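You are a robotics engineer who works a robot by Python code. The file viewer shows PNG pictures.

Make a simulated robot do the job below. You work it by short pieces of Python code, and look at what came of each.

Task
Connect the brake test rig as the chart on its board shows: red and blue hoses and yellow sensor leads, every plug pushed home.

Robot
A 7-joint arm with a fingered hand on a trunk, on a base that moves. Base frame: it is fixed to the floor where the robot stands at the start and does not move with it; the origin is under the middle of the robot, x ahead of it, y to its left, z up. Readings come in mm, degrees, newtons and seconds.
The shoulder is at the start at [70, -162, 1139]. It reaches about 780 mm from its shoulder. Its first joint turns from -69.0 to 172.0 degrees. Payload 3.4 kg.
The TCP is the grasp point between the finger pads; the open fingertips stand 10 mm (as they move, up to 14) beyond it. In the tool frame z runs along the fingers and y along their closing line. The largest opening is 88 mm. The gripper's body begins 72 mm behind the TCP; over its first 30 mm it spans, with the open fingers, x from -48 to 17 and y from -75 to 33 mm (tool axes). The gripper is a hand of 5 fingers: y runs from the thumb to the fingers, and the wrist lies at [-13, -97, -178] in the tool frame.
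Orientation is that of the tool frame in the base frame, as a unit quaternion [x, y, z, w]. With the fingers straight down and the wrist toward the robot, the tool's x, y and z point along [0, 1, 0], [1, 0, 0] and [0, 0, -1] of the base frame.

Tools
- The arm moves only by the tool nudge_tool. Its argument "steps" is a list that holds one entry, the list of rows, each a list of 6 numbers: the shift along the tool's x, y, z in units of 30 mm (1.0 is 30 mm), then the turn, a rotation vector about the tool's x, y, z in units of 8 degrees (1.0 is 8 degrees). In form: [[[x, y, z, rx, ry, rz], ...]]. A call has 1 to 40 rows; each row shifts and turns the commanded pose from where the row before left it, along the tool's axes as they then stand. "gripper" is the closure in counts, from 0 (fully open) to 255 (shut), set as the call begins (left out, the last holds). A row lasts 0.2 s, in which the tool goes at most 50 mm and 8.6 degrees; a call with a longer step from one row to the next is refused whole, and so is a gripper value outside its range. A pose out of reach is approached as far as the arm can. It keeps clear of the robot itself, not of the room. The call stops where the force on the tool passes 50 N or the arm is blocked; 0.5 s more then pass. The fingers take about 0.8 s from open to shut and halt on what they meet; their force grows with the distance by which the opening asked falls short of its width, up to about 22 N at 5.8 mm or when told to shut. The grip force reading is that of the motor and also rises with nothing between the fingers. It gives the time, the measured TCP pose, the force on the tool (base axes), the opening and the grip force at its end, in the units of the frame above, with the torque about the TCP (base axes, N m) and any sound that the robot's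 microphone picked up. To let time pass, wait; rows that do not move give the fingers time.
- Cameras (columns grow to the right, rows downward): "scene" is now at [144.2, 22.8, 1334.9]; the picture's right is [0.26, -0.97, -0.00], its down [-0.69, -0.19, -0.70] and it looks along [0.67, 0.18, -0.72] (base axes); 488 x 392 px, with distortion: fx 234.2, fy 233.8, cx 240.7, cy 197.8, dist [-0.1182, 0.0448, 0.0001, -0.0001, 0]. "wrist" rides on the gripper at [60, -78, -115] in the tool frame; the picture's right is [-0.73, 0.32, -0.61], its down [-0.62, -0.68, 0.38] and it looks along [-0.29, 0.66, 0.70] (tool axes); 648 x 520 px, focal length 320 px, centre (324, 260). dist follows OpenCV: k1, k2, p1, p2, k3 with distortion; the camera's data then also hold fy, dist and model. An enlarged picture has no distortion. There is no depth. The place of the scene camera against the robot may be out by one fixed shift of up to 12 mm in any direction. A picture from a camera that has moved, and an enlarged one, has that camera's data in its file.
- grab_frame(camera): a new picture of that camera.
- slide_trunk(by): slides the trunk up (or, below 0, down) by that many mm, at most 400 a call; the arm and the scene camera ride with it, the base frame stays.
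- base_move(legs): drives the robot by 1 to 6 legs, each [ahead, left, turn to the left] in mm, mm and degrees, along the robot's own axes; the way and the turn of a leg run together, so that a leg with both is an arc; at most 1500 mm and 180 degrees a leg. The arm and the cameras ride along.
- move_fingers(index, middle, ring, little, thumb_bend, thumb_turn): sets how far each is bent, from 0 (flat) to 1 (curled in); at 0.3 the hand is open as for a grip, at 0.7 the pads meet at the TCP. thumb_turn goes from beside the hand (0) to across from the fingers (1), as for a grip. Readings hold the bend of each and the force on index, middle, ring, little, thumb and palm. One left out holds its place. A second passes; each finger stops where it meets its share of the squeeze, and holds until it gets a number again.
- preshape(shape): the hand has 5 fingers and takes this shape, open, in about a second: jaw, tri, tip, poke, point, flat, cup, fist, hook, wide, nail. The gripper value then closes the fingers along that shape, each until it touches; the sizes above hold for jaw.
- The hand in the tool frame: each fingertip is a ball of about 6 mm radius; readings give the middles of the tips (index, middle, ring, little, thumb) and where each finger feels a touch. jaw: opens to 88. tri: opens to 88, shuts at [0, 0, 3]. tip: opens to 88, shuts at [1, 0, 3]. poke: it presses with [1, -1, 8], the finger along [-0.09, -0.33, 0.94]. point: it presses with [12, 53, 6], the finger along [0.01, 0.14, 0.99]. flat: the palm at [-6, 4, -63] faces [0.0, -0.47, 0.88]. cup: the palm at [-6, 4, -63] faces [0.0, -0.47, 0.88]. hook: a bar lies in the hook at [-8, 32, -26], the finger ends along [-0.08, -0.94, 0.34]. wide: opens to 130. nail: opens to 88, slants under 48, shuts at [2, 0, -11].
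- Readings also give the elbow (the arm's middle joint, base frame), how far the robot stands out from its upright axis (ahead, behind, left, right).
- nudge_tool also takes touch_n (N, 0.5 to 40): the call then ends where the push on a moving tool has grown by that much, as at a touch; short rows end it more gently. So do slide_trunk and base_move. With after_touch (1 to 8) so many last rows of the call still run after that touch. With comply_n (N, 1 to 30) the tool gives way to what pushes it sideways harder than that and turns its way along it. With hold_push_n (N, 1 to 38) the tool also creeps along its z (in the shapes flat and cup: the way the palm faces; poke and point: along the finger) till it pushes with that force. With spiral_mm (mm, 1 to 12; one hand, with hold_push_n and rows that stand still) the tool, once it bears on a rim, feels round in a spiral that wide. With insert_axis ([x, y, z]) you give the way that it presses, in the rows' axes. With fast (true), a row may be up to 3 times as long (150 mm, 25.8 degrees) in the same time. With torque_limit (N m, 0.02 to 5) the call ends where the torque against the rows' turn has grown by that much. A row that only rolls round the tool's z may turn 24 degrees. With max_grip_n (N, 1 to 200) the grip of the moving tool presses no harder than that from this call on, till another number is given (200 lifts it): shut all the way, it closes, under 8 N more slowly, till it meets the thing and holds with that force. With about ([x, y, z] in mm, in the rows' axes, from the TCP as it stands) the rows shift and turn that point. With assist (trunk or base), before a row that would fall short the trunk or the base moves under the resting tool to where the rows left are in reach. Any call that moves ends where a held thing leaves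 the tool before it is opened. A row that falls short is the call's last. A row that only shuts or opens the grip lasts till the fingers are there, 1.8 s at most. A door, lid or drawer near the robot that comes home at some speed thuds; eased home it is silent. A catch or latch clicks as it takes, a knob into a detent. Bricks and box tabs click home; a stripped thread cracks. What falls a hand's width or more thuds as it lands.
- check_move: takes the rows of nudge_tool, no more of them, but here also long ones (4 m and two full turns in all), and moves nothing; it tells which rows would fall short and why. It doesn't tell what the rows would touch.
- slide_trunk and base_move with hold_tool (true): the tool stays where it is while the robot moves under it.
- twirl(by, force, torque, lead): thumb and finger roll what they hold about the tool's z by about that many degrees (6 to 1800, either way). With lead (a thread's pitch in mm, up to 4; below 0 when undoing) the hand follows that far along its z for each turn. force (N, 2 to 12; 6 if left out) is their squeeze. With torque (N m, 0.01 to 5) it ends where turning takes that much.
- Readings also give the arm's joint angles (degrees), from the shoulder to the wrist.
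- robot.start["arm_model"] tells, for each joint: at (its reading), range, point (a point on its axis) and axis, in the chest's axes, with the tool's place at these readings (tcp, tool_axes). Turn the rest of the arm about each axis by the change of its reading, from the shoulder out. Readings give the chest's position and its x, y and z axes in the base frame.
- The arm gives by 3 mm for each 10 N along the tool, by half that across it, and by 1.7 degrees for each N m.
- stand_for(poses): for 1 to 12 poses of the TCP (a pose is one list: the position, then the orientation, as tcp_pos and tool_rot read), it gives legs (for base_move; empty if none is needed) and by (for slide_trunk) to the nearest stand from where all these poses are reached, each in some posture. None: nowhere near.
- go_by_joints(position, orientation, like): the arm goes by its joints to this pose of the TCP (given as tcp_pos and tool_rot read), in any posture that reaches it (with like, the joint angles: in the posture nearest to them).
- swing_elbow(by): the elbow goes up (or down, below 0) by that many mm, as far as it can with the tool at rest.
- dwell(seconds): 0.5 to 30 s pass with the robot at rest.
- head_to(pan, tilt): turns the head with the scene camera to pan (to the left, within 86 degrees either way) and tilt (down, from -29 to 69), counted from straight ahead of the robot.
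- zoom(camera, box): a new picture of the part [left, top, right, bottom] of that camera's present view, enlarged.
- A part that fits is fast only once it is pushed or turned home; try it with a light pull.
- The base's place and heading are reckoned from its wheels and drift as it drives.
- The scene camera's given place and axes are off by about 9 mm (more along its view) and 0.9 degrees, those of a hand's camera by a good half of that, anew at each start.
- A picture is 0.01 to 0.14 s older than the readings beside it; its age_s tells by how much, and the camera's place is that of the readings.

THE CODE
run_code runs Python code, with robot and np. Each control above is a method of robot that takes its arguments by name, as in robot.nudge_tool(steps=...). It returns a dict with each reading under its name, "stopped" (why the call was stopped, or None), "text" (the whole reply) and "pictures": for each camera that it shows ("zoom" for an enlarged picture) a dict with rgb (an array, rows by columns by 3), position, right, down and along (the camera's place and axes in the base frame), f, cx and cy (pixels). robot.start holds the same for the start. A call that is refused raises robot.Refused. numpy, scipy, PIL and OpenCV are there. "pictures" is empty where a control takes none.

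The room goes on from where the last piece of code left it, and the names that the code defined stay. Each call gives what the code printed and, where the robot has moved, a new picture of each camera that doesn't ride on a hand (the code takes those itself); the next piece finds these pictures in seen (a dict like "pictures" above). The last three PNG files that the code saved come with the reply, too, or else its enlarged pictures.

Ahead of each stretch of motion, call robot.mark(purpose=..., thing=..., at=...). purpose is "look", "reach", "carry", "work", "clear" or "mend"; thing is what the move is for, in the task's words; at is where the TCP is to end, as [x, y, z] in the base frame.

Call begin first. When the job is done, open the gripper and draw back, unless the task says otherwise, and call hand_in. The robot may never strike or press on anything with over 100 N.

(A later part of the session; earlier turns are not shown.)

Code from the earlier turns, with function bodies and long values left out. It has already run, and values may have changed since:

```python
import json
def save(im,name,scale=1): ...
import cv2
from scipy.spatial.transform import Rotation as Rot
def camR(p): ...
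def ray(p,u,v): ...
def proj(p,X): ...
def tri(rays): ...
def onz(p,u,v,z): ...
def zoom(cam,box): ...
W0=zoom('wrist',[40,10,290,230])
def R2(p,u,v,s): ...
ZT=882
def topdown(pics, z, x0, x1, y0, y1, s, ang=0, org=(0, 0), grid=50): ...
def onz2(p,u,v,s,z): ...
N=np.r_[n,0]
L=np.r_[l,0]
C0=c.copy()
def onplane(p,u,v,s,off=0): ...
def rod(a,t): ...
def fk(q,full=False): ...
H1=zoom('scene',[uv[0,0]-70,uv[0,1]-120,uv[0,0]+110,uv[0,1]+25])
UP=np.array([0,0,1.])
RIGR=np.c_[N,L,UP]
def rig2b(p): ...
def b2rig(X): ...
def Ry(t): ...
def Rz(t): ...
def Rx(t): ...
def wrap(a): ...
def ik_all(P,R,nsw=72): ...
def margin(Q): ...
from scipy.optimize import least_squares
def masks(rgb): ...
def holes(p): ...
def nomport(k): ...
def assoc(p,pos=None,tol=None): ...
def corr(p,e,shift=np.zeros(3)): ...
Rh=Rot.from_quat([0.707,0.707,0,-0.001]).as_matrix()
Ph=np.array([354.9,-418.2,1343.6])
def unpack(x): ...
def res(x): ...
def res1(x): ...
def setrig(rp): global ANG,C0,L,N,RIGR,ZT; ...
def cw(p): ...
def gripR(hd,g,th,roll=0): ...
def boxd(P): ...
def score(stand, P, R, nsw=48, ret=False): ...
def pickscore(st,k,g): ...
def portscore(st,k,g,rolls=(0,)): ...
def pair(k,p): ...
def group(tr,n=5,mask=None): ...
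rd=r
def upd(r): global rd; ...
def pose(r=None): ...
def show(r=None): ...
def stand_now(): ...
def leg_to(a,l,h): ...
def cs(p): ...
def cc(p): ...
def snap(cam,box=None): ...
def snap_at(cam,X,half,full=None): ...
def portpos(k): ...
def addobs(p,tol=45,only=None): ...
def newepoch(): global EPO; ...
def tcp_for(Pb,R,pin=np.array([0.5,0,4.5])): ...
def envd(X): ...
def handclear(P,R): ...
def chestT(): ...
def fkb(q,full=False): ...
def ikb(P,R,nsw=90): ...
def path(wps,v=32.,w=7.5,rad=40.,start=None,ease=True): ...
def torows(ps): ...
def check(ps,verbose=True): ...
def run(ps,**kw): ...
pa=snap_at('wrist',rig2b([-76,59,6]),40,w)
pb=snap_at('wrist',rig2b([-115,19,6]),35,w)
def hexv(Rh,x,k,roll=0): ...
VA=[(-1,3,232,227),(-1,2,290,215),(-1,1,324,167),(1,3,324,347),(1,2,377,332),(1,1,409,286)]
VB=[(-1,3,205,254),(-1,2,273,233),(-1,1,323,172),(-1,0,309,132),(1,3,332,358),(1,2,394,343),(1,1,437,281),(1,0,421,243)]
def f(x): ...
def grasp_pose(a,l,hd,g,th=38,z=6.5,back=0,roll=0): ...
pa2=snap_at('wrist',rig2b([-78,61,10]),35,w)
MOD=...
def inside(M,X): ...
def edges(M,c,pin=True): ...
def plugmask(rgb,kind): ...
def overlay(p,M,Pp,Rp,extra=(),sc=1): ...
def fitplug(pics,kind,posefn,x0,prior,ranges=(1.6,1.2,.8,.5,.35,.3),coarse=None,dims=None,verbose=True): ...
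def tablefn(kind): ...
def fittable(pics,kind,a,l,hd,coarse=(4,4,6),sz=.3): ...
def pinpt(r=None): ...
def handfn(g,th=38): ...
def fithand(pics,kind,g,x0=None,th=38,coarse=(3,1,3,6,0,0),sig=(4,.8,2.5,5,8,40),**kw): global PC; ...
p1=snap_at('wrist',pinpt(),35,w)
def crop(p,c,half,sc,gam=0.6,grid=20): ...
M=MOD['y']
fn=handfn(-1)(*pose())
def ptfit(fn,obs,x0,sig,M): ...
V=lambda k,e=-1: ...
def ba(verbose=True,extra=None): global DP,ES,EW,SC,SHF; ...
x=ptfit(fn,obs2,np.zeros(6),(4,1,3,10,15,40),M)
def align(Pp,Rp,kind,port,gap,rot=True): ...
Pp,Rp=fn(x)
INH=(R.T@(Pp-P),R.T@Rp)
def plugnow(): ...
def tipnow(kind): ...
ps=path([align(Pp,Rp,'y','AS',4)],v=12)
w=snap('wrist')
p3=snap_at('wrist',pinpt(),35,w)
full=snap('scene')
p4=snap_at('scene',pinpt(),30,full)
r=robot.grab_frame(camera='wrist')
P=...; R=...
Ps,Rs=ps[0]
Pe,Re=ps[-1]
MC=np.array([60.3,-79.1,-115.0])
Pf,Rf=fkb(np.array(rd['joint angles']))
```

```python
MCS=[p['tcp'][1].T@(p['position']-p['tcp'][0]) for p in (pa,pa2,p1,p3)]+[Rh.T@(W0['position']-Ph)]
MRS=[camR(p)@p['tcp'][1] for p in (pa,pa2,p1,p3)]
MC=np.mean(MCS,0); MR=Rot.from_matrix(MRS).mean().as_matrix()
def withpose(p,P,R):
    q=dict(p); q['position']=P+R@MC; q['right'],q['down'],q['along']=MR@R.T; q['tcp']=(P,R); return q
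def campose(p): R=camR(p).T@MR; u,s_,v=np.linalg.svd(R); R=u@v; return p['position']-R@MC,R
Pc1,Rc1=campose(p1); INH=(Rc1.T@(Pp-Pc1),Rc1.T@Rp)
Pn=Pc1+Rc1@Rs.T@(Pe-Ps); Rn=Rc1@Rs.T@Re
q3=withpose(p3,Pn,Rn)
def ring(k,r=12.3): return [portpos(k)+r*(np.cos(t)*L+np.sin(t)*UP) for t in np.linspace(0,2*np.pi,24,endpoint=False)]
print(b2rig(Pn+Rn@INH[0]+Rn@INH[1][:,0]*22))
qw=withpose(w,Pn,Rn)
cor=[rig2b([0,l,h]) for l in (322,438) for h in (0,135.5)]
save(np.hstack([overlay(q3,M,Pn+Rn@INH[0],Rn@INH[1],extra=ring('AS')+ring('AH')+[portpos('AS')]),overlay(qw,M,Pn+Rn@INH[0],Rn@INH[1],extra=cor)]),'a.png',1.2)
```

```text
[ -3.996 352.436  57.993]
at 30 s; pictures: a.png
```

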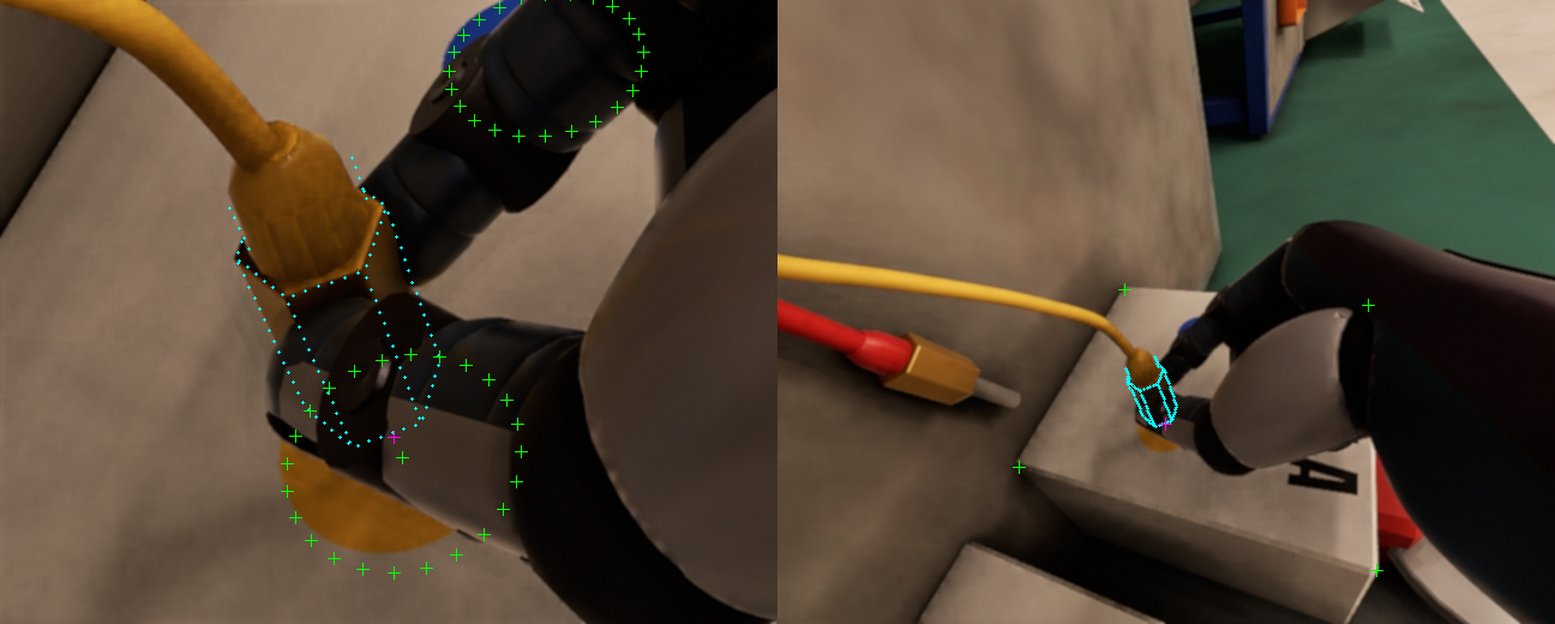

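```python
EST=[Pn+UP*0.8,Rn,0.4]
def measpose():
    p=robot.grab_frame(camera='wrist')['pictures']['wrist']; P,R=pose(); MCS.append(R.T@(p['position']-P))
    Pc,Rc=campose(p); return (P+Pc)/2,Rot.from_matrix([R,Rc]).mean().as_matrix()
def est(): return EST[0],EST[1]
def move(ps,**kw):
    """run a path planned from est(); keeps the estimate"""
    rows=torows(ps); stopped=False
    for i in range(0,len(rows),40):
        r=upd(robot.nudge_tool(steps=[rows[i:i+40]],**kw))
        if r.get('stopped') or 'short' in r['text']: stopped=True; break
    Pm,Rm=measpose(); d=sum(np.linalg.norm(b[0]-a[0]) for a,b in zip(ps[:-1],ps[1:]))+3*np.degrees(Rot.from_matrix(ps[0][1].T@ps[-1][1]).magnitude())
    sp2=EST[2]**2+(0.15+0.006*d)**2+(0.25*np.linalg.norm(r['ft_force']))**2*(np.linalg.norm(r['ft_force'])>1.5)
    if stopped or 'hold_push_n' in kw or 'comply_n' in kw or np.linalg.norm(Pm-ps[-1][0])>3.5: sp2=1e4
    k=sp2/(sp2+.45**2); e=Pm-ps[-1][0]
    EST[0]=ps[-1][0]+k*e; EST[2]=np.sqrt(sp2*(1-k)); EST[1]=ps[-1][1]@Rot.from_rotvec(max(k,.5)*Rot.from_matrix(ps[-1][1].T@Rm).as_rotvec()).as_matrix()
    print('meas-plan',(e@RIGR).round(1),np.degrees(Rot.from_matrix(ps[-1][1].T@Rm).magnitude()).round(2),end=' '); show(); return r
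def plugnow(): P,R=est(); return P+R@INH[0],R@INH[1]
def rel(*ds,v=3.,hold=0,rad=0):
    P,R=est(); ps=path([(P+RIGR@np.array(d,float),R) for d in ds],v=v,rad=rad,ease=False,start=(P,R)); return ps+[ps[-1]]*hold
def show(r=None):
    r=r or rd; P,R=pose(r)
    print('t',r['time_s'],'tcp(rig)',b2rig(P).round(1),'F(rig)',(np.array(r['ft_force'])@RIGR).round(1),'w',r['width'],'gf',r['grasp_force'],'ff',r['finger forces'],'q',np.round(r['joint angles']).astype(int).tolist())
    for ln in r['text'].split('\n'):
        k=ln.split(':')[0]
        if k=='mean force': print('   mean F(rig)',(np.array(json.loads(ln.split(':')[1]))@RIGR).round(1))
        elif k not in ('time_s','tcp_pos','tool_rot','ft_force','wrist_torque','width','grasp_force','shape','bend','finger forces','fingertips','joint angles','elbow','trunk travel left (down, up)','robot x, y, heading','stands out','chest position','chest axes','head pan, tilt') and not k.startswith('joints allow') and not k.startswith('stopped in'): print('   >',ln)
robot.mark(purpose='work',thing='push yellow plug into RUEDA A S',at=(est()[0]+N*14).tolist())
move(rel((1.5,0,-0.8),(14,0,-0.8),v=1.5),touch_n=3); print('tip',tipnow('y'),rd['fingertips'])
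```

```text
STOPPED: stopped in row 5: the held thing left the tool; the commanded pose is now the measured one
meas-plan [-10.7   0.4   0.6] 0.51 t 31.6 tcp(rig) [-25.7 353.2  66.3] F(rig) [0.  0.  0.2] w 0.1 gf 8.4 ff [0.0, 0.1, 0.1, 0.1, 0.0, 0.1] q [41, 67, -47, 84, 61, -35, -38]
tip [ -0.685 352.76   58.736] [[0.6, 4.5, 4.5], [-7.2, -2.7, -39.9], [-20.7, -6.2, -47.0], [-30.9, -6.9, -51.8], [-0.3, -5.9, 2.6]]
at 32 s; pictures: scene
```

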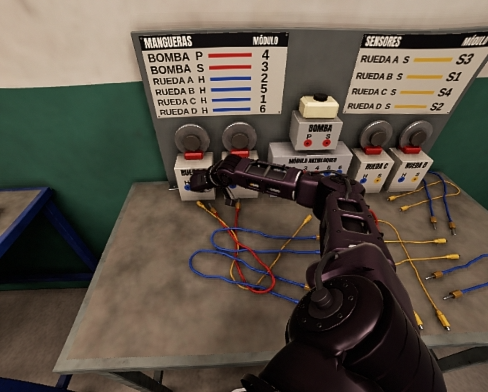

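```python
w=snap('wrist'); full=snap('scene'); p4=snap_at('scene',rig2b([-70,350,6]),60,full); p3=snap_at('wrist',pinpt(),25,w)
save(np.hstack([w['rgb'],(255*(p3['rgb']/255.)**.55).astype(np.uint8)]),'a.png'); save(p4['rgb'],'b.png',1.5); print(INH[0],rd['bend'])
```

```text
[ 1.913 -0.582  8.059] [0.68, 0.93, 0.95, 0.96, 0.7, 1.0]
at 32 s; pictures: a.png, b.png
```

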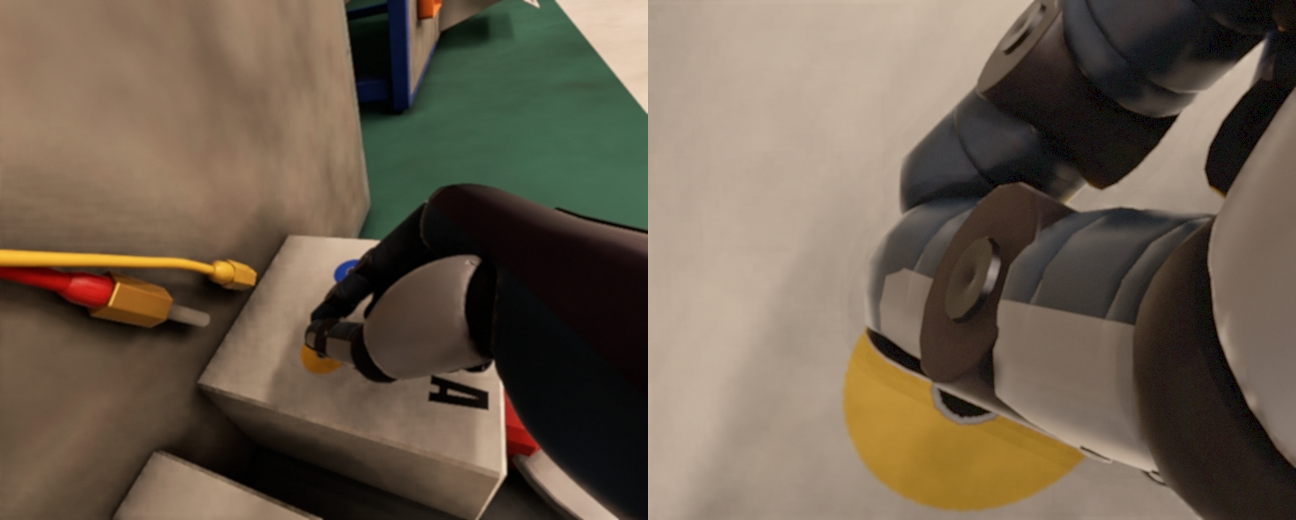

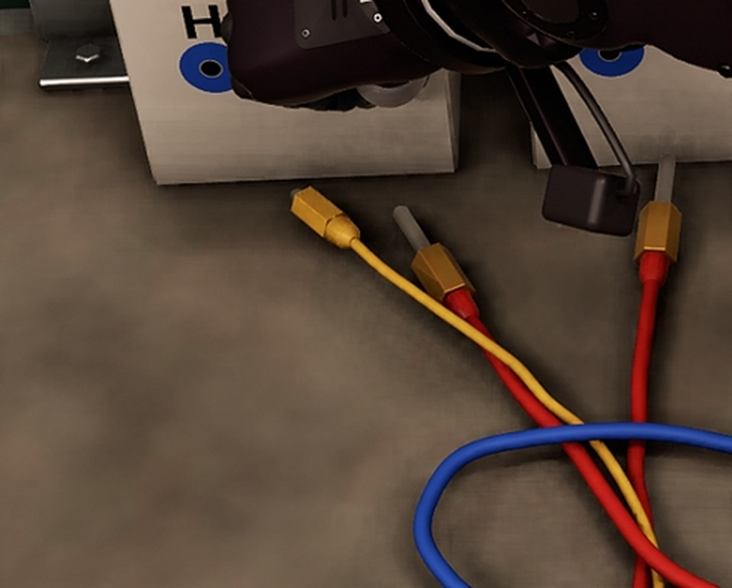

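```python
q3=withpose(p3,*est()); print('hole predicted',proj(cw(q3),portpos('AS')),'tip',proj(cw(q3),plugnow()[0]+22*plugnow()[1][:,0]))
pw=withpose(snap_at('wrist',rig2b([-28,372,6]),25,w),*est())
X=b2rig(onz(cc(p4),318/1.5,212/1.5,ZT+6)); print(X)
x=fittable([pw,p4],'y',X[0],X[1],36,coarse=(5,5,10),sz=3)
save(np.hstack([overlay(pw,MOD['y'],*tablefn('y')(x)),cv2.resize(overlay(p4,MOD['y'],*tablefn('y')(x)),(648,520))]),'a.png')
st=stand_now()
for g in (1,-1):
    print(g,score(st,np.array([x[0],x[1],7]),gripR(x[2],g,38),ret=True),[round(score(st,np.array([-12,352,58.]),gripR(0,g,38,r))) for r in (-30,0,20,40)],[round(score(st,np.array([-12,-25,38.]),gripR(0,g,38,r))) for r in (-30,0,20,40)],score(st,np.array([-115,20,7]),gripR(-45,g,38)))
```

```text
hole predicted [[321.071 398.502]] tip [[328.287 393.27 ]]
[-26.471 372.606   6.   ]
fit [-31.25 370.43  38.61   2.83   0.81   4.54] inliers 85 of 218
1 (np.float64(16.472981254521542), array([  86.513,   47.657, -129.672,   79.103, -142.848,   64.527,   -3.108])) [-99, 18, 17, 23] [34, 42, 45, 49] 32.08481556871085
-1 (np.float64(26.264972940378087), array([  73.854,   55.11 , -112.907,   41.265,   -4.725,   49.606,   28.326])) [34, 59, 59, 49] [49, 19, -99, -99] 38.554924855522216
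at 32 s; pictures: a.png
```

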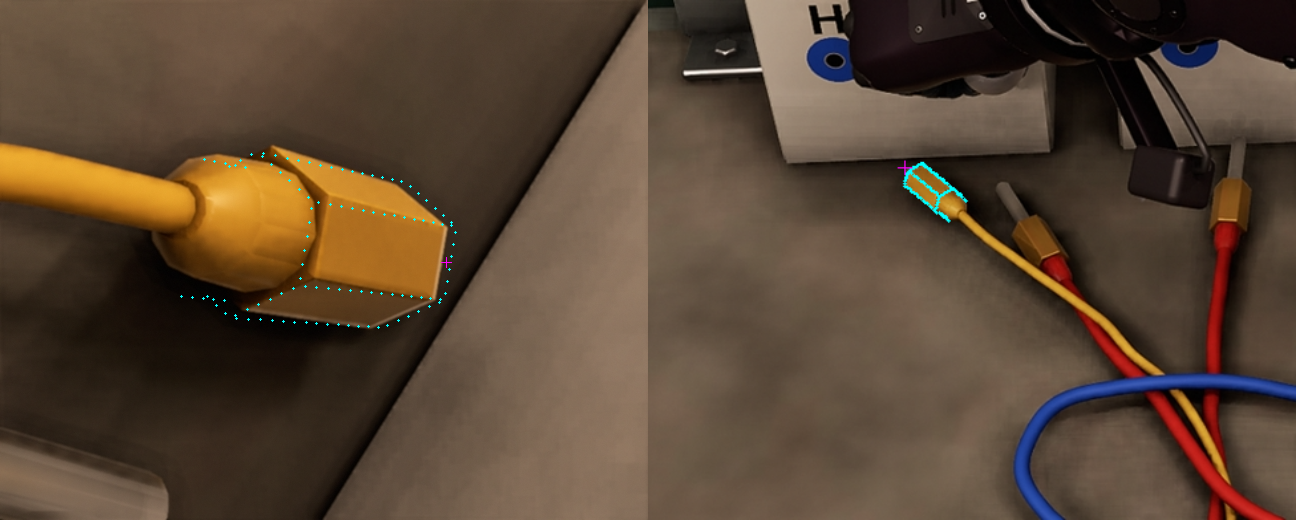

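```python
def track(ps,q=None,jump=22,nsw=72):
    q=np.array(rd['joint angles']) if q is None else q
    prevQ=q[None];val=np.array([99.]);hist=[]
    for P,R in ps[1:]:
        Q,m=ikb(P,R,nsw)
        if len(Q)==0: return -99,None
        D=np.abs(Q[:,None]-prevQ[None]).max(2); V=np.where(D<jump,val[None]-1e-3*D,-999); j=V.argmax(1)
        val=np.minimum(V.max(1),m+0.0)+1e-3*m; hist.append((Q,j)); prevQ=Q
    i=val.argmax(); best=val[i]; qs=[]
    for Q,j in hist[::-1]: qs.append(Q[i]); i=j[i]
    return best,np.array(qs[::-1])
def turnpts(Pa,Ra,Pb,Rb,way,n=4):
    """waypoints that turn the long or short way about the vertical"""
    D=Rot.from_matrix(Rb@Ra.T).as_quat(); yaw=np.degrees(2*np.arctan2(D[2],D[3])); yaw=wrap(yaw)
    if way and np.sign(yaw)!=way: yaw+=way*360
    Rest=Rot.from_matrix(Rz(np.radians(yaw)).T@Rb@Ra.T).as_rotvec()
    return [(Pa+(Pb-Pa)*t,Rz(np.radians(yaw*t))@Rot.from_rotvec(Rest*t).as_matrix()@Ra) for t in np.arange(1,n+1)/n]
xf=fitplug([pw,p4],'y',tablefn('y'),[-30,371,37,1,0,4],lambda x:np.array([x[3]/3,x[4]/15,x[5]/8]),coarse=(2,2,4,0,0,0))
Pg,Rg=grasp_pose(xf[0],xf[1],xf[2],1)
Pa,Ra=est(); Pm=rig2b([-125,335,130]); Ph2=Pg+rig2b([-45,-25,75])-C0
for way in (1,-1):
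    wp=[(Pa-N*50+UP*25,Ra)]+turnpts(Pa-N*75+UP*55,Ra,Ph2-N*30+UP*20,Rg,way)+[(Ph2,Rg)]
    ps=path(wp,start=est()); b,qs=track(ps); print(way,b,None if qs is None else qs[-1].round()); check(ps)
```

```text
fit [-32.06 370.26  38.19   3.58   1.08   5.18] inliers 101 of 218
1 -99 None
35 rows; hand clearance 3.9 | would fall short: row 12, 13, 14, 15, 16, 17, 18, 19, 20, 21, 22, 23, 24, 25 (row 12: joint 5, 6 at its end (1 is at the shoulder); short by 1.0 mm and 3.0 degrees; another posture of the arm reaches the last pose; with assist the robot looks for a place from which the rows are in reach)
-1 -4.095529453101547 [  98.   59. -127.  104.   36.  -81.  174.]
26 rows; hand clearance 15.8 | would fall short: row 24 (row 24: joint 6, 7 at its end (1 is at the shoulder); short by 8.0 mm and 6.0 degrees; another posture of the arm reaches the last pose; with assist the robot looks for a place from which the rows are in reach)
at 32 s; pictures: scene
```

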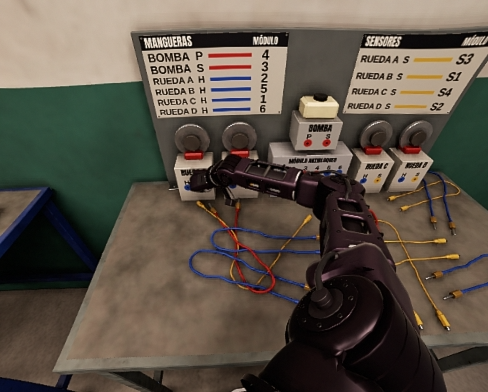

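```python
def jointway(qa,qb,n=25):
    out=[fkb(qa+(qb-qa)*t) for t in np.linspace(0,1,n)]
    P0_,P1_=out[0][0],out[-1][0]; d=(P1_-P0_)/np.linalg.norm(P1_-P0_)
    dev=max(np.linalg.norm(np.cross(p-P0_,d)) for p,_ in out)
    return round(min(min(handclear(*p),envd(b2rig(p[0]))[0]-15) for p in out)),round(dev),round(min(b2rig(p[0])[2] for p in out))
Pb=rig2b([-130,335,170]); ps=path([(Pa-N*35+UP*10,Ra),(Pb,Ra)],start=est()); b,qs=track(ps); print(b,qs[-1]); check(ps)
Ph2=Pg+rig2b([-45,-25,75])-C0
Q,m=ikb(Ph2,Rg)
for i in np.argsort(-m)[:6]: print(Q[i].round(),m[i].round(),jointway(qs[-1],Q[i]))
```

```text
25.092164765215504 [ 88.826  86.422 -93.647 118.933  54.494 -44.343  -7.622]
7 rows; hand clearance 15.8 | every row is in reach
[  34.  -12.   38.  104.  137.   71. -117.] 10.0 (37, 268, 84)
[ 34. -12.  38. 104. -43. -71.  63.] 10.0 (41, 265, 84)
[ 36. -14.  41. 104. -45. -69.  60.] 9.0 (40, 268, 84)
[  36.  -14.   41.  104.  135.   69. -120.] 9.0 (37, 268, 84)
[  32.  -10.   35.  104.  138.   73. -115.] 8.0 (37, 268, 84)
[ 32. -10.  35. 104. -42. -73.  65.] 8.0 (43, 260, 84)
at 32 s; pictures: scene
```

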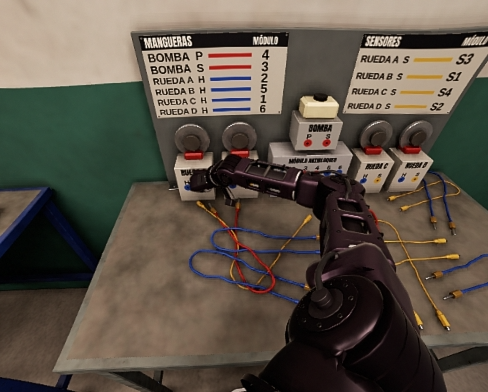

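```python
robot.mark(purpose='mend',thing='yellow plug that slipped out of the pinch',at=Pb.tolist())
move(ps,gripper=150)
r=upd(robot.preshape(shape='nail')); print(r['width'],r['fingertips'],r['bend'])
r=upd(robot.nudge_tool(steps=[[[0,0,0,0,0,0]]],gripper=190)); print(r['width'],r['fingertips'],r['bend'])
w=snap('wrist'); p3=snap_at('wrist',pinpt(),40,w); full=snap('scene'); p4=snap_at('scene',pinpt(),30,full)
gam=lambda im,g=.55:(255*(im/255.)**g).astype(np.uint8)
save(gam(p3['rgb']),'a.png',1.5); save(gam(p4['rgb']),'b.png',1.5)
```

```text
meas-plan [-2.  -0.4 -1.9] 0.11 t 33.8 tcp(rig) [-131.5  334.6  168.2] F(rig) [-0.1  0.  -0.2] w 35.2 gf 0.0 ff [0.0, 0.1, 0.0, 0.0, 0.1, 0.0] q [38, 84, -40, 120, 54, -49, -10]
82.0 [[0.7, 49.7, 2.8], [-7.2, -2.7, -39.9], [-20.7, -6.2, -47.0], [-30.1, -7.4, -52.1], [0.0, -50.0, 1.5]] [0.31, 0.93, 0.95, 0.96, 0.3, 0.97]
22.3 [[2.3, 16.9, -10.2], [-7.0, -3.3, -39.1], [-20.2, -5.7, -46.8], [-31.1, -6.8, -51.6], [2.1, -18.3, -11.1]] [0.71, 0.93, 0.95, 0.96, 0.5, 1.0]
at 37 s; pictures: scene, a.png, b.png
```

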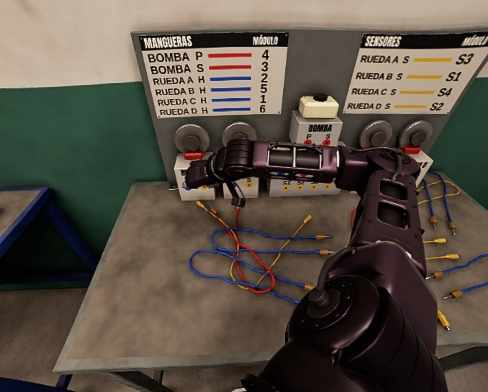

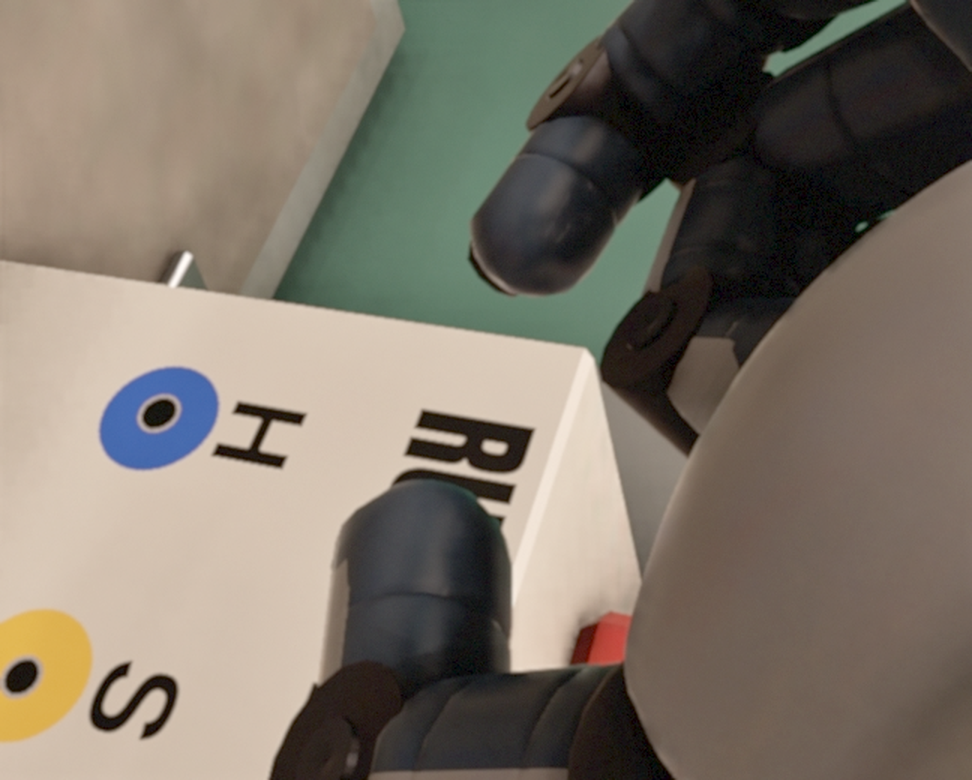

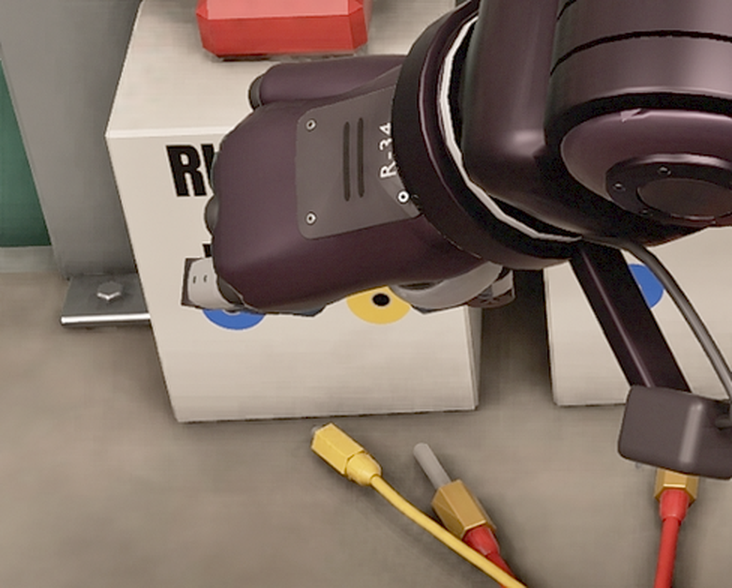

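```python
def toolx(p,P,R,u,v,x):
    o,d=ray(cc(p),u,v); o=R.T@(o-P); d=R.T@d; return (o+d*(x-o[0])/d[0]).round(1)
for nm,(u,v),x in (('idx tip',(322,587),0),('idx DIP',(330,555),2),('idx PIP',(338,500),4),('idx MCP',(362,402),6),('mid PIP',(380,515),-8),('mid DIP',(440,515),-7),('ring DIP',(480,493),-21),('th tip',(559,615),0),('th IP',(543,556),2),('th MCP',(518,465),3)):
    print(nm,toolx(H1,Ph,Rh,u/2,v/2,x))
q3=withpose(p3,*est())
for nm,(u,v),x in (('idx tip',(540,228),2.3),('idx DIP cap',(562,88),8),('mid DIP cap',(655,325),-1),('th tip',(425,565),2.1),('th IP cap',(335,760),8),('idx nail a',(471,255),5),('idx nail b',(515,294),-1)):
    print(nm,toolx(q3,*est(),u/1.5,v/1.5,x))
save(gam(w['rgb']),'a.png',1.5); save(crop(H1,(210,260),70,6,gam=.5),'b.png')
```

```text
idx tip [ 0.  48.7  1.1]
idx DIP [  2.   43.4 -10.9]
idx PIP [  4.   38.2 -30.7]
idx MCP [  6.   26.1 -65.4]
mid PIP [ -8.   29.2 -24.5]
mid DIP [ -7.    2.  -26.3]
ring DIP [-21.   -5.1 -32.6]
th tip [  0.  -50.2   1.3]
th IP [  2.  -45.5 -17.2]
th MCP [  3.  -36.7 -45.9]
idx tip [  2.3  16.4 -11. ]
idx DIP cap [  8.   26.7 -15.8]
mid DIP cap [ -1.    2.1 -26.6]
th tip [  2.1 -17.9 -11.8]
th IP cap [  8.  -37.1 -19.5]
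idx nail a [ 5.  13.2 -5.9]
idx nail b [-1.  13.5 -5.3]
at 37 s; pictures: a.png, b.png
```

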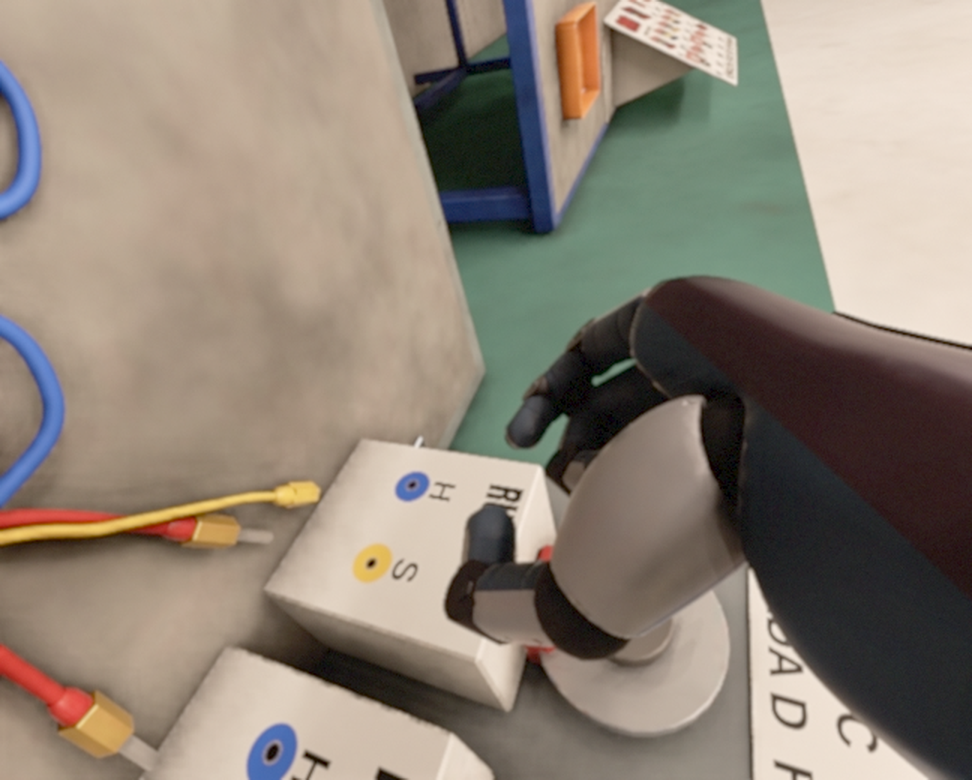

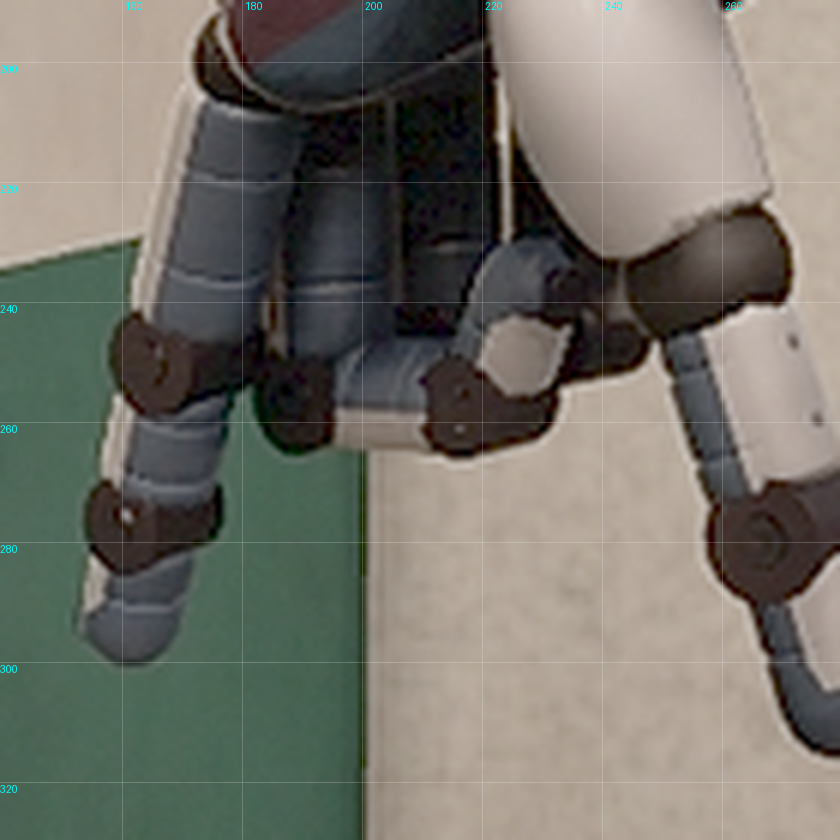

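```python
HS=[((-13,-97,-178),42),((-13,-64,-134),36),((-14,-20,-88),30),((-14,15,-68),22),((-36,0,-72),14),((5,-25,-58),17),((2,-36,-19),7.5),((2,-34,-45),9),((6,26,-65),9),((3,28,-16),6.5),((4,40,-32),7),
    ((-7,29,-25),7),((-7,2,-26.5),7),((-21,26,-30),7),((-21,0,-32.5),7),((-34,20,-39),6.5),((-32,-1,-40),6.5)]
cc_=MC-12*MR[2]
HS+=[(tuple(cc_+a*MR[0]*17+b*MR[1]*8+c*MR[2]*8),5) for a in (-1,1) for b in (-1,1) for c in (-1,1)]
HSP=np.array([h[0] for h in HS],float);HSR=np.array([h[1] for h in HS],float)
PIN=np.array([2.2,-0.7,-10.6]); TH=43
Pg,Rg=grasp_pose(xf[0],xf[1],xf[2],-1,th=TH,back=4); print((envd(b2rig(Pg+HSP@Rg.T))-HSR).round())
Ri=RIGR@gripR(0,-1,TH); print((envd(b2rig(portpos('AS')-N*16-Ri@PIN+HSP@Ri.T))-HSR).round())
ps=path([(Pg+UP*60-N*30,Rg),(Pg+UP*22-N*3,Rg)],v=25,start=est()); 
if check(ps): move(ps)
w=withpose(snap('wrist'),*est()); print(addobs(w,15)); pw2=withpose(snap_at('wrist',rig2b([xf[0],xf[1],14]),30,w),*est())
xf=fitplug([pw2,pw,p4][:2],'y',tablefn('y'),xf,lambda x:np.array([x[3]/3,x[4]/15,x[5]/8]),coarse=(2,2,4,0,0,0))
save(np.hstack([w['rgb'],overlay(pw2,MOD['y'],*tablefn('y')(xf))]),'a.png')
```

```text
[15. 17. 25. 38. 33. 22.  5. 23. 35.  3. 14. 16. 17. 30. 27. 36. 25. 28. 23. 30. 25. 60. 55. 62. 57.]
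[ 89.  56.  27.  21.  16.  33.  14.  30.  47.  14.  25.  12.  13.   5.   7.   2.   5.  79.  74.  81.  76. 111. 106. 113. 108.]
10 rows; hand clearance 13.3 | every row is in reach
meas-plan [1.5 0.5 0.6] 0.21 t 39.0 tcp(rig) [-30.6 373.8  22.2] F(rig) [ 0.2 -0.5  0.1] w 22.3 gf 0.0 ff [0.0, 0.0, 0.0, 0.0, 0.0, 0.1] q [41, 54, -36, 52, 114, -55, -130]
[]
fit [-30.57 371.6   36.44   0.89   1.18   7.05] inliers 96 of 215
at 39 s; pictures: scene, a.png
```

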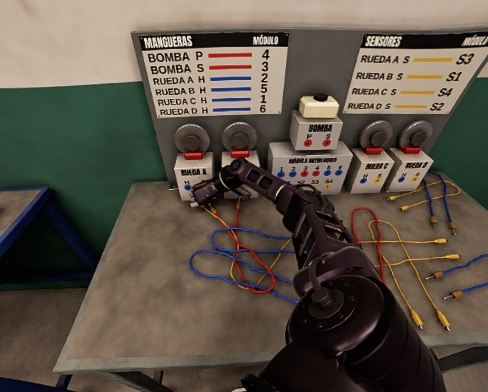

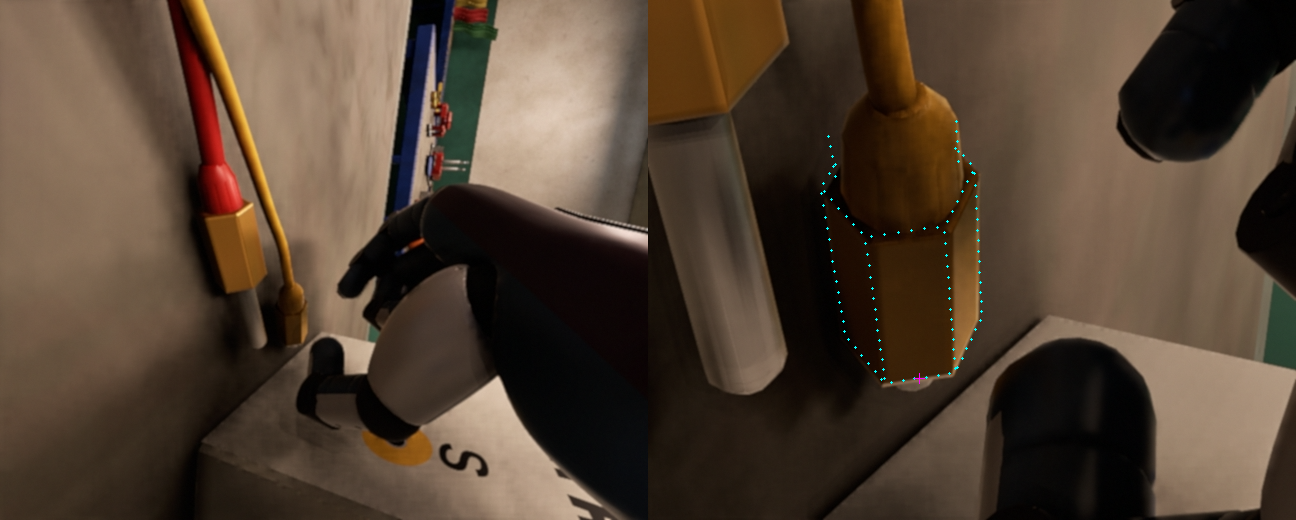

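```python
Pg,Rg=grasp_pose(xf[0],xf[1],xf[2],-1,th=TH,back=4)
ps=path([(Pg+UP*4,Rg)],v=8,start=est(),ease=False); ps+=path([(Pg-UP*4,Rg)],v=1.5,start=ps[-1],ease=False)[1:]
move(ps,touch_n=2.0)
def pinpt():
    P,R=est(); ft=np.array(rd['fingertips']); return P+R@((ft[0]+ft[4])/2)
print('pinch',b2rig(pinpt()),rd['fingertips'])
def look(half=30,c=None):
    w=withpose(snap('wrist'),*est()); z=withpose(snap_at('wrist',pinpt() if c is None else c,half,w),*est()); return w,z
w,p1=look(); save(np.hstack([w['rgb'],gam(p1['rgb'],.7)]),'a.png')
```

```text
STOPPED: stopped in row 9: the force on the tool changed by as much as was asked; the commanded pose now lies on the row's line, as far along as the tool got
meas-plan [-0.8  0.1  2.7] 0.05 t 41.7 tcp(rig) [-28.4 375.   -1.3] F(rig) [ 0.2 -0.3  0.6] w 22.9 gf 0.1 ff [0.1, 0.0, 0.0, 0.0, 0.8, 0.1] q [41, 51, -36, 47, 114, -54, -133]
   > touch: [-, -, -, -, [6.1, -14.1, -5.6]]
pinch [-34.612 370.042   6.155] [[1.7, 17.9, -10.2], [-7.0, -3.3, -39.1], [-20.2, -5.7, -46.8], [-31.8, -6.3, -51.8], [0.9, -18.1, -11.8]]
at 42 s; pictures: scene, a.png
```

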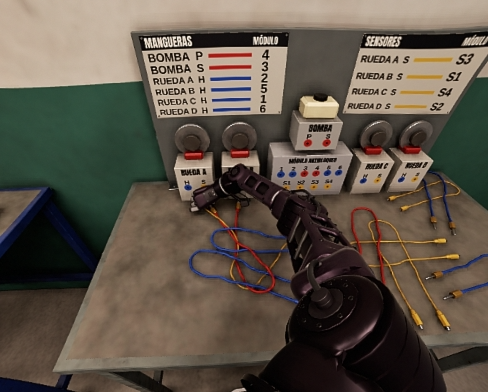

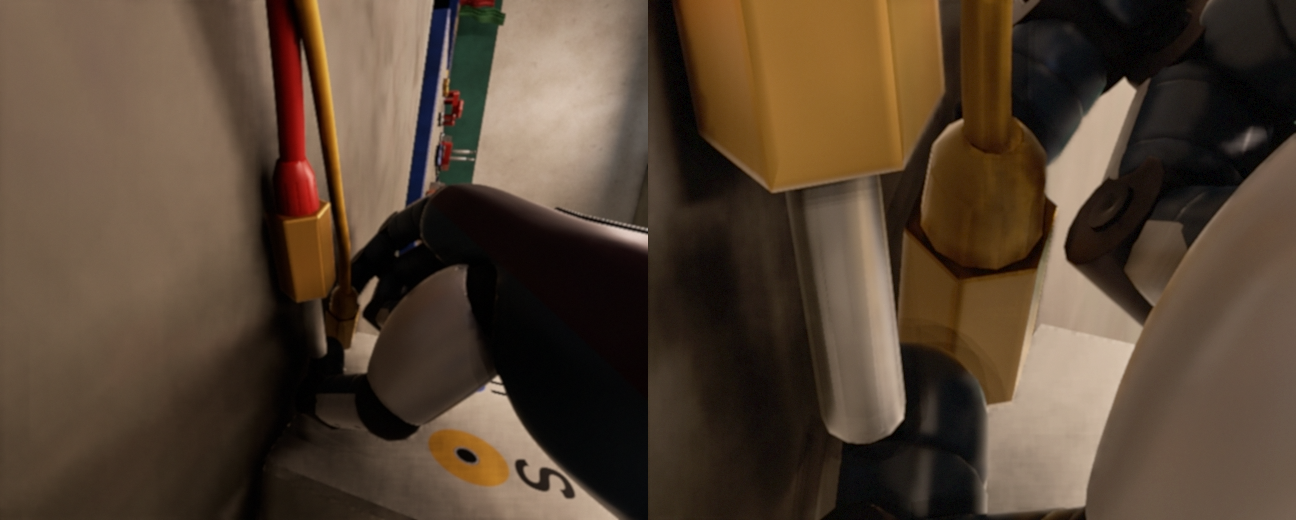

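```python
move(rel((0,0,-0.6),hold=3),gripper=255,max_grip_n=5); print('pinch',b2rig(pinpt()),rd['fingertips'])
w,p1=look(); save(np.hstack([w['rgb'],gam(p1['rgb'],.7)]),'a.png')
```

```text
meas-plan [-0.6  1.2  1.8] 0.09 t 43.1 tcp(rig) [-28.3 375.9   0. ] F(rig) [0.1 0.6 3.2] w 9.9 gf 5.5 ff [5.8, 0.0, 0.1, 0.0, 2.8, 0.0] q [41, 51, -36, 47, 114, -54, -133]
   mean F(rig) [-0.1  0.4  3. ]
   > touch: [[4.0, 4.5, -7.8], -, -, -, [1.9, -7.9, -13.2]]
pinch [-35.848 368.457   5.846] [[3.9, 9.7, -10.9], [-6.4, -2.2, -43.0], [-21.3, -6.9, -48.7], [-30.5, -6.4, -54.7], [3.4, -13.2, -12.3]]
at 43 s; pictures: scene, a.png
```

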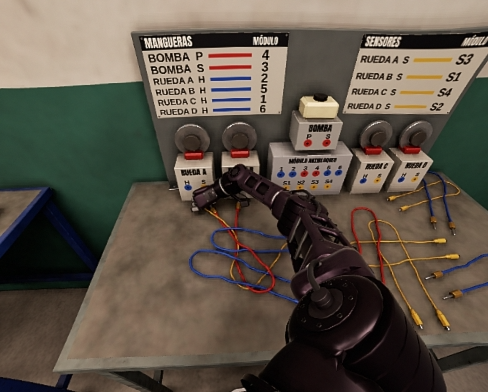

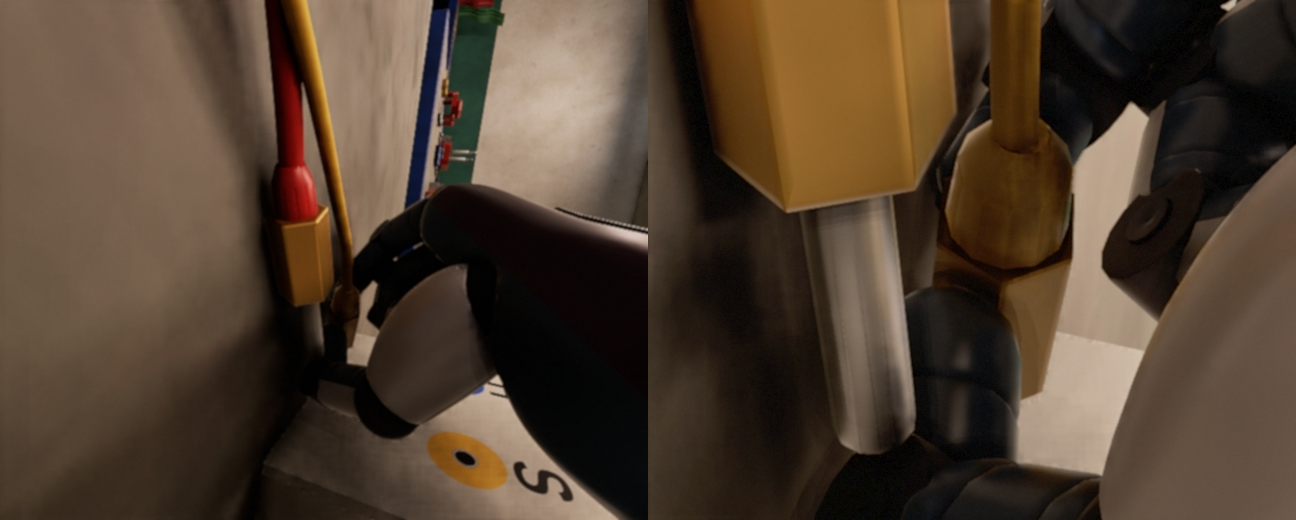

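```python
move(rel((-2,-1,12),v=6)); print('pinch',b2rig(pinpt()),rd['fingertips'])
w,p1=look()
move(rel((-3,-2,4),v=2,hold=1),gripper=255,max_grip_n=12); print('pinch',b2rig(pinpt()),rd['fingertips'])
w,p2=look(); save(np.hstack([gam(p1['rgb'],.7),gam(p2['rgb'],.7)]),'a.png')
```

```text
meas-plan [ 2.4 -1.7 -2.1] 0.11 t 44.2 tcp(rig) [-28.2 372.5   9.9] F(rig) [-0.8  0.5 -0.2] w 7.7 gf 3.1 ff [2.7, 0.0, 0.0, 0.0, 2.5, 0.0] q [40, 53, -35, 50, 113, -53, -130]
   > touch: [[2.2, 4.8, -11.0], -, -, -, [1.6, -7.8, -12.8]]
pinch [-33.922 366.214  15.73 ] [[2.4, 8.4, -10.3], [-7.2, -3.0, -45.5], [-20.7, -4.6, -51.8], [-31.2, -5.8, -57.2], [2.7, -12.9, -10.8]]
meas-plan [-0.7  1.4  0.2] 0.11 t 45.2 tcp(rig) [-30.8 371.8  13.9] F(rig) [ 0.1 -0.3 -0.4] w 7.7 gf 4.7 ff [3.9, 0.1, 0.0, 0.0, 4.3, 0.0] q [39, 54, -35, 53, 113, -52, -129]
   > touch: [[2.6, 5.4, -12.7], -, -, -, [1.1, -7.7, -13.3]]
pinch [-37.662 365.021  20.131] [[3.1, 8.2, -10.2], [-6.2, -2.9, -48.2], [-21.3, -3.8, -54.3], [-30.8, -5.2, -57.7], [2.0, -12.2, -11.7]]
at 45 s; pictures: scene, a.png
```

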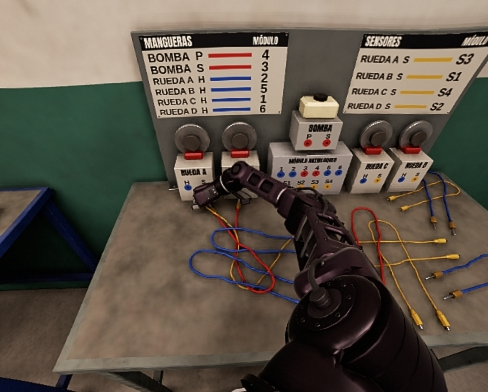

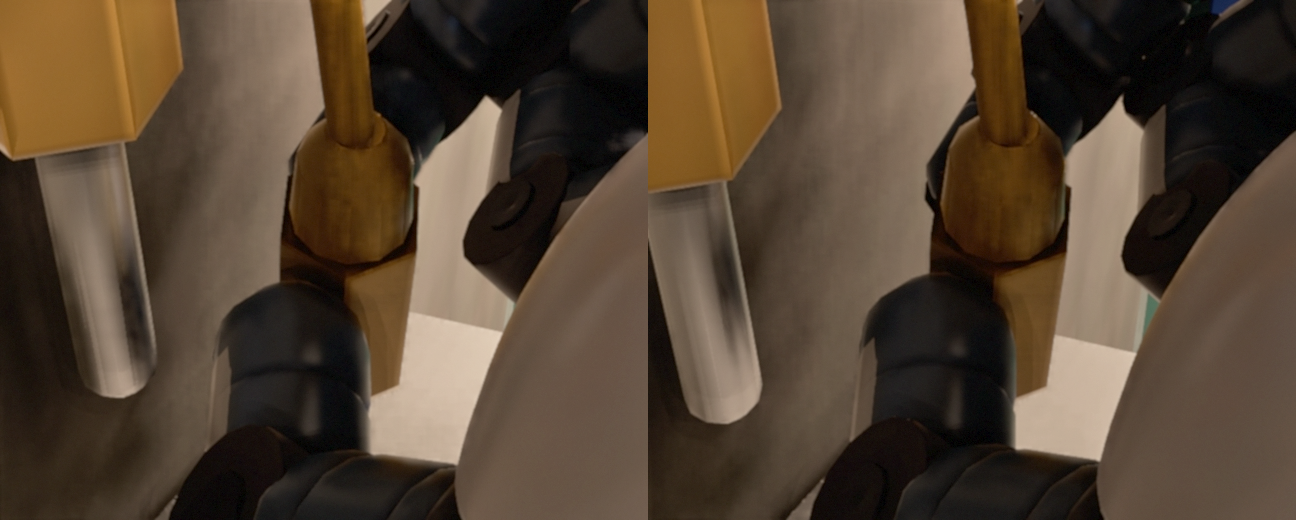

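```python
VA2=[(-1,3,880-648,236),(-1,2,944-648,218),(-1,1,973-648,170),(1,3,948-648,371),(1,2,1008-648,354),(1,1,1032-648,303)]
def f(x):
    Rh,Lh=x[:2];r=[]
    for p,V,y in ((pa,VA,x[2:7]),(pb,VB,x[7:12]),(pa2,VA2,x[12:17])):
        X=np.array([rig2b(np.array([y[0],y[1],Rh*.866-0.5]))+RIGR@Rz(np.radians(y[2]))@Ry(np.radians(y[3]))@Rx(np.radians(y[4]))@hexv(Rh,e*Lh/2,k) for e,k,_,_ in V])
        r+=list((proj(cw(p),X)-np.array([v[2:] for v in V])).ravel())+[y[3]/1,y[4]/1]
    return np.array(r)
s=least_squares(f,[7,24,-76,59,-42,0,0,-115,19,-43,0,0,-76,59,-42,0,0]);print(s.x,s.fun.round(1))
save(crop(p2,(350,260),160,3,gam=.55),'a.png')
```

```text
[   6.844   23.532  -78.27    62.023  -43.761   -0.699    0.168 -116.022   21.518  -45.693   -0.996    0.078  -77.598   61.48   -44.386   -0.638
    0.306] [ 0.2  1.8 -0.7 -1.9  0.8  0.6 -0.3 -0.7  0.2 -0.4 -0.3  0.6 -0.7  0.2  1.5 -1.6 -0.1  1.5  0.   0.6 -1.3 -1.3  0.4  1.3 -0.3 -0.4  0.3  1.6 -0.6
 -1.8 -1.   0.1 -0.6  0.8  0.7  0.7  0.1 -1.7  0.6 -0.8 -0.4 -0.2 -0.4  1.2 -0.6  0.3]
at 45 s; pictures: a.png
```

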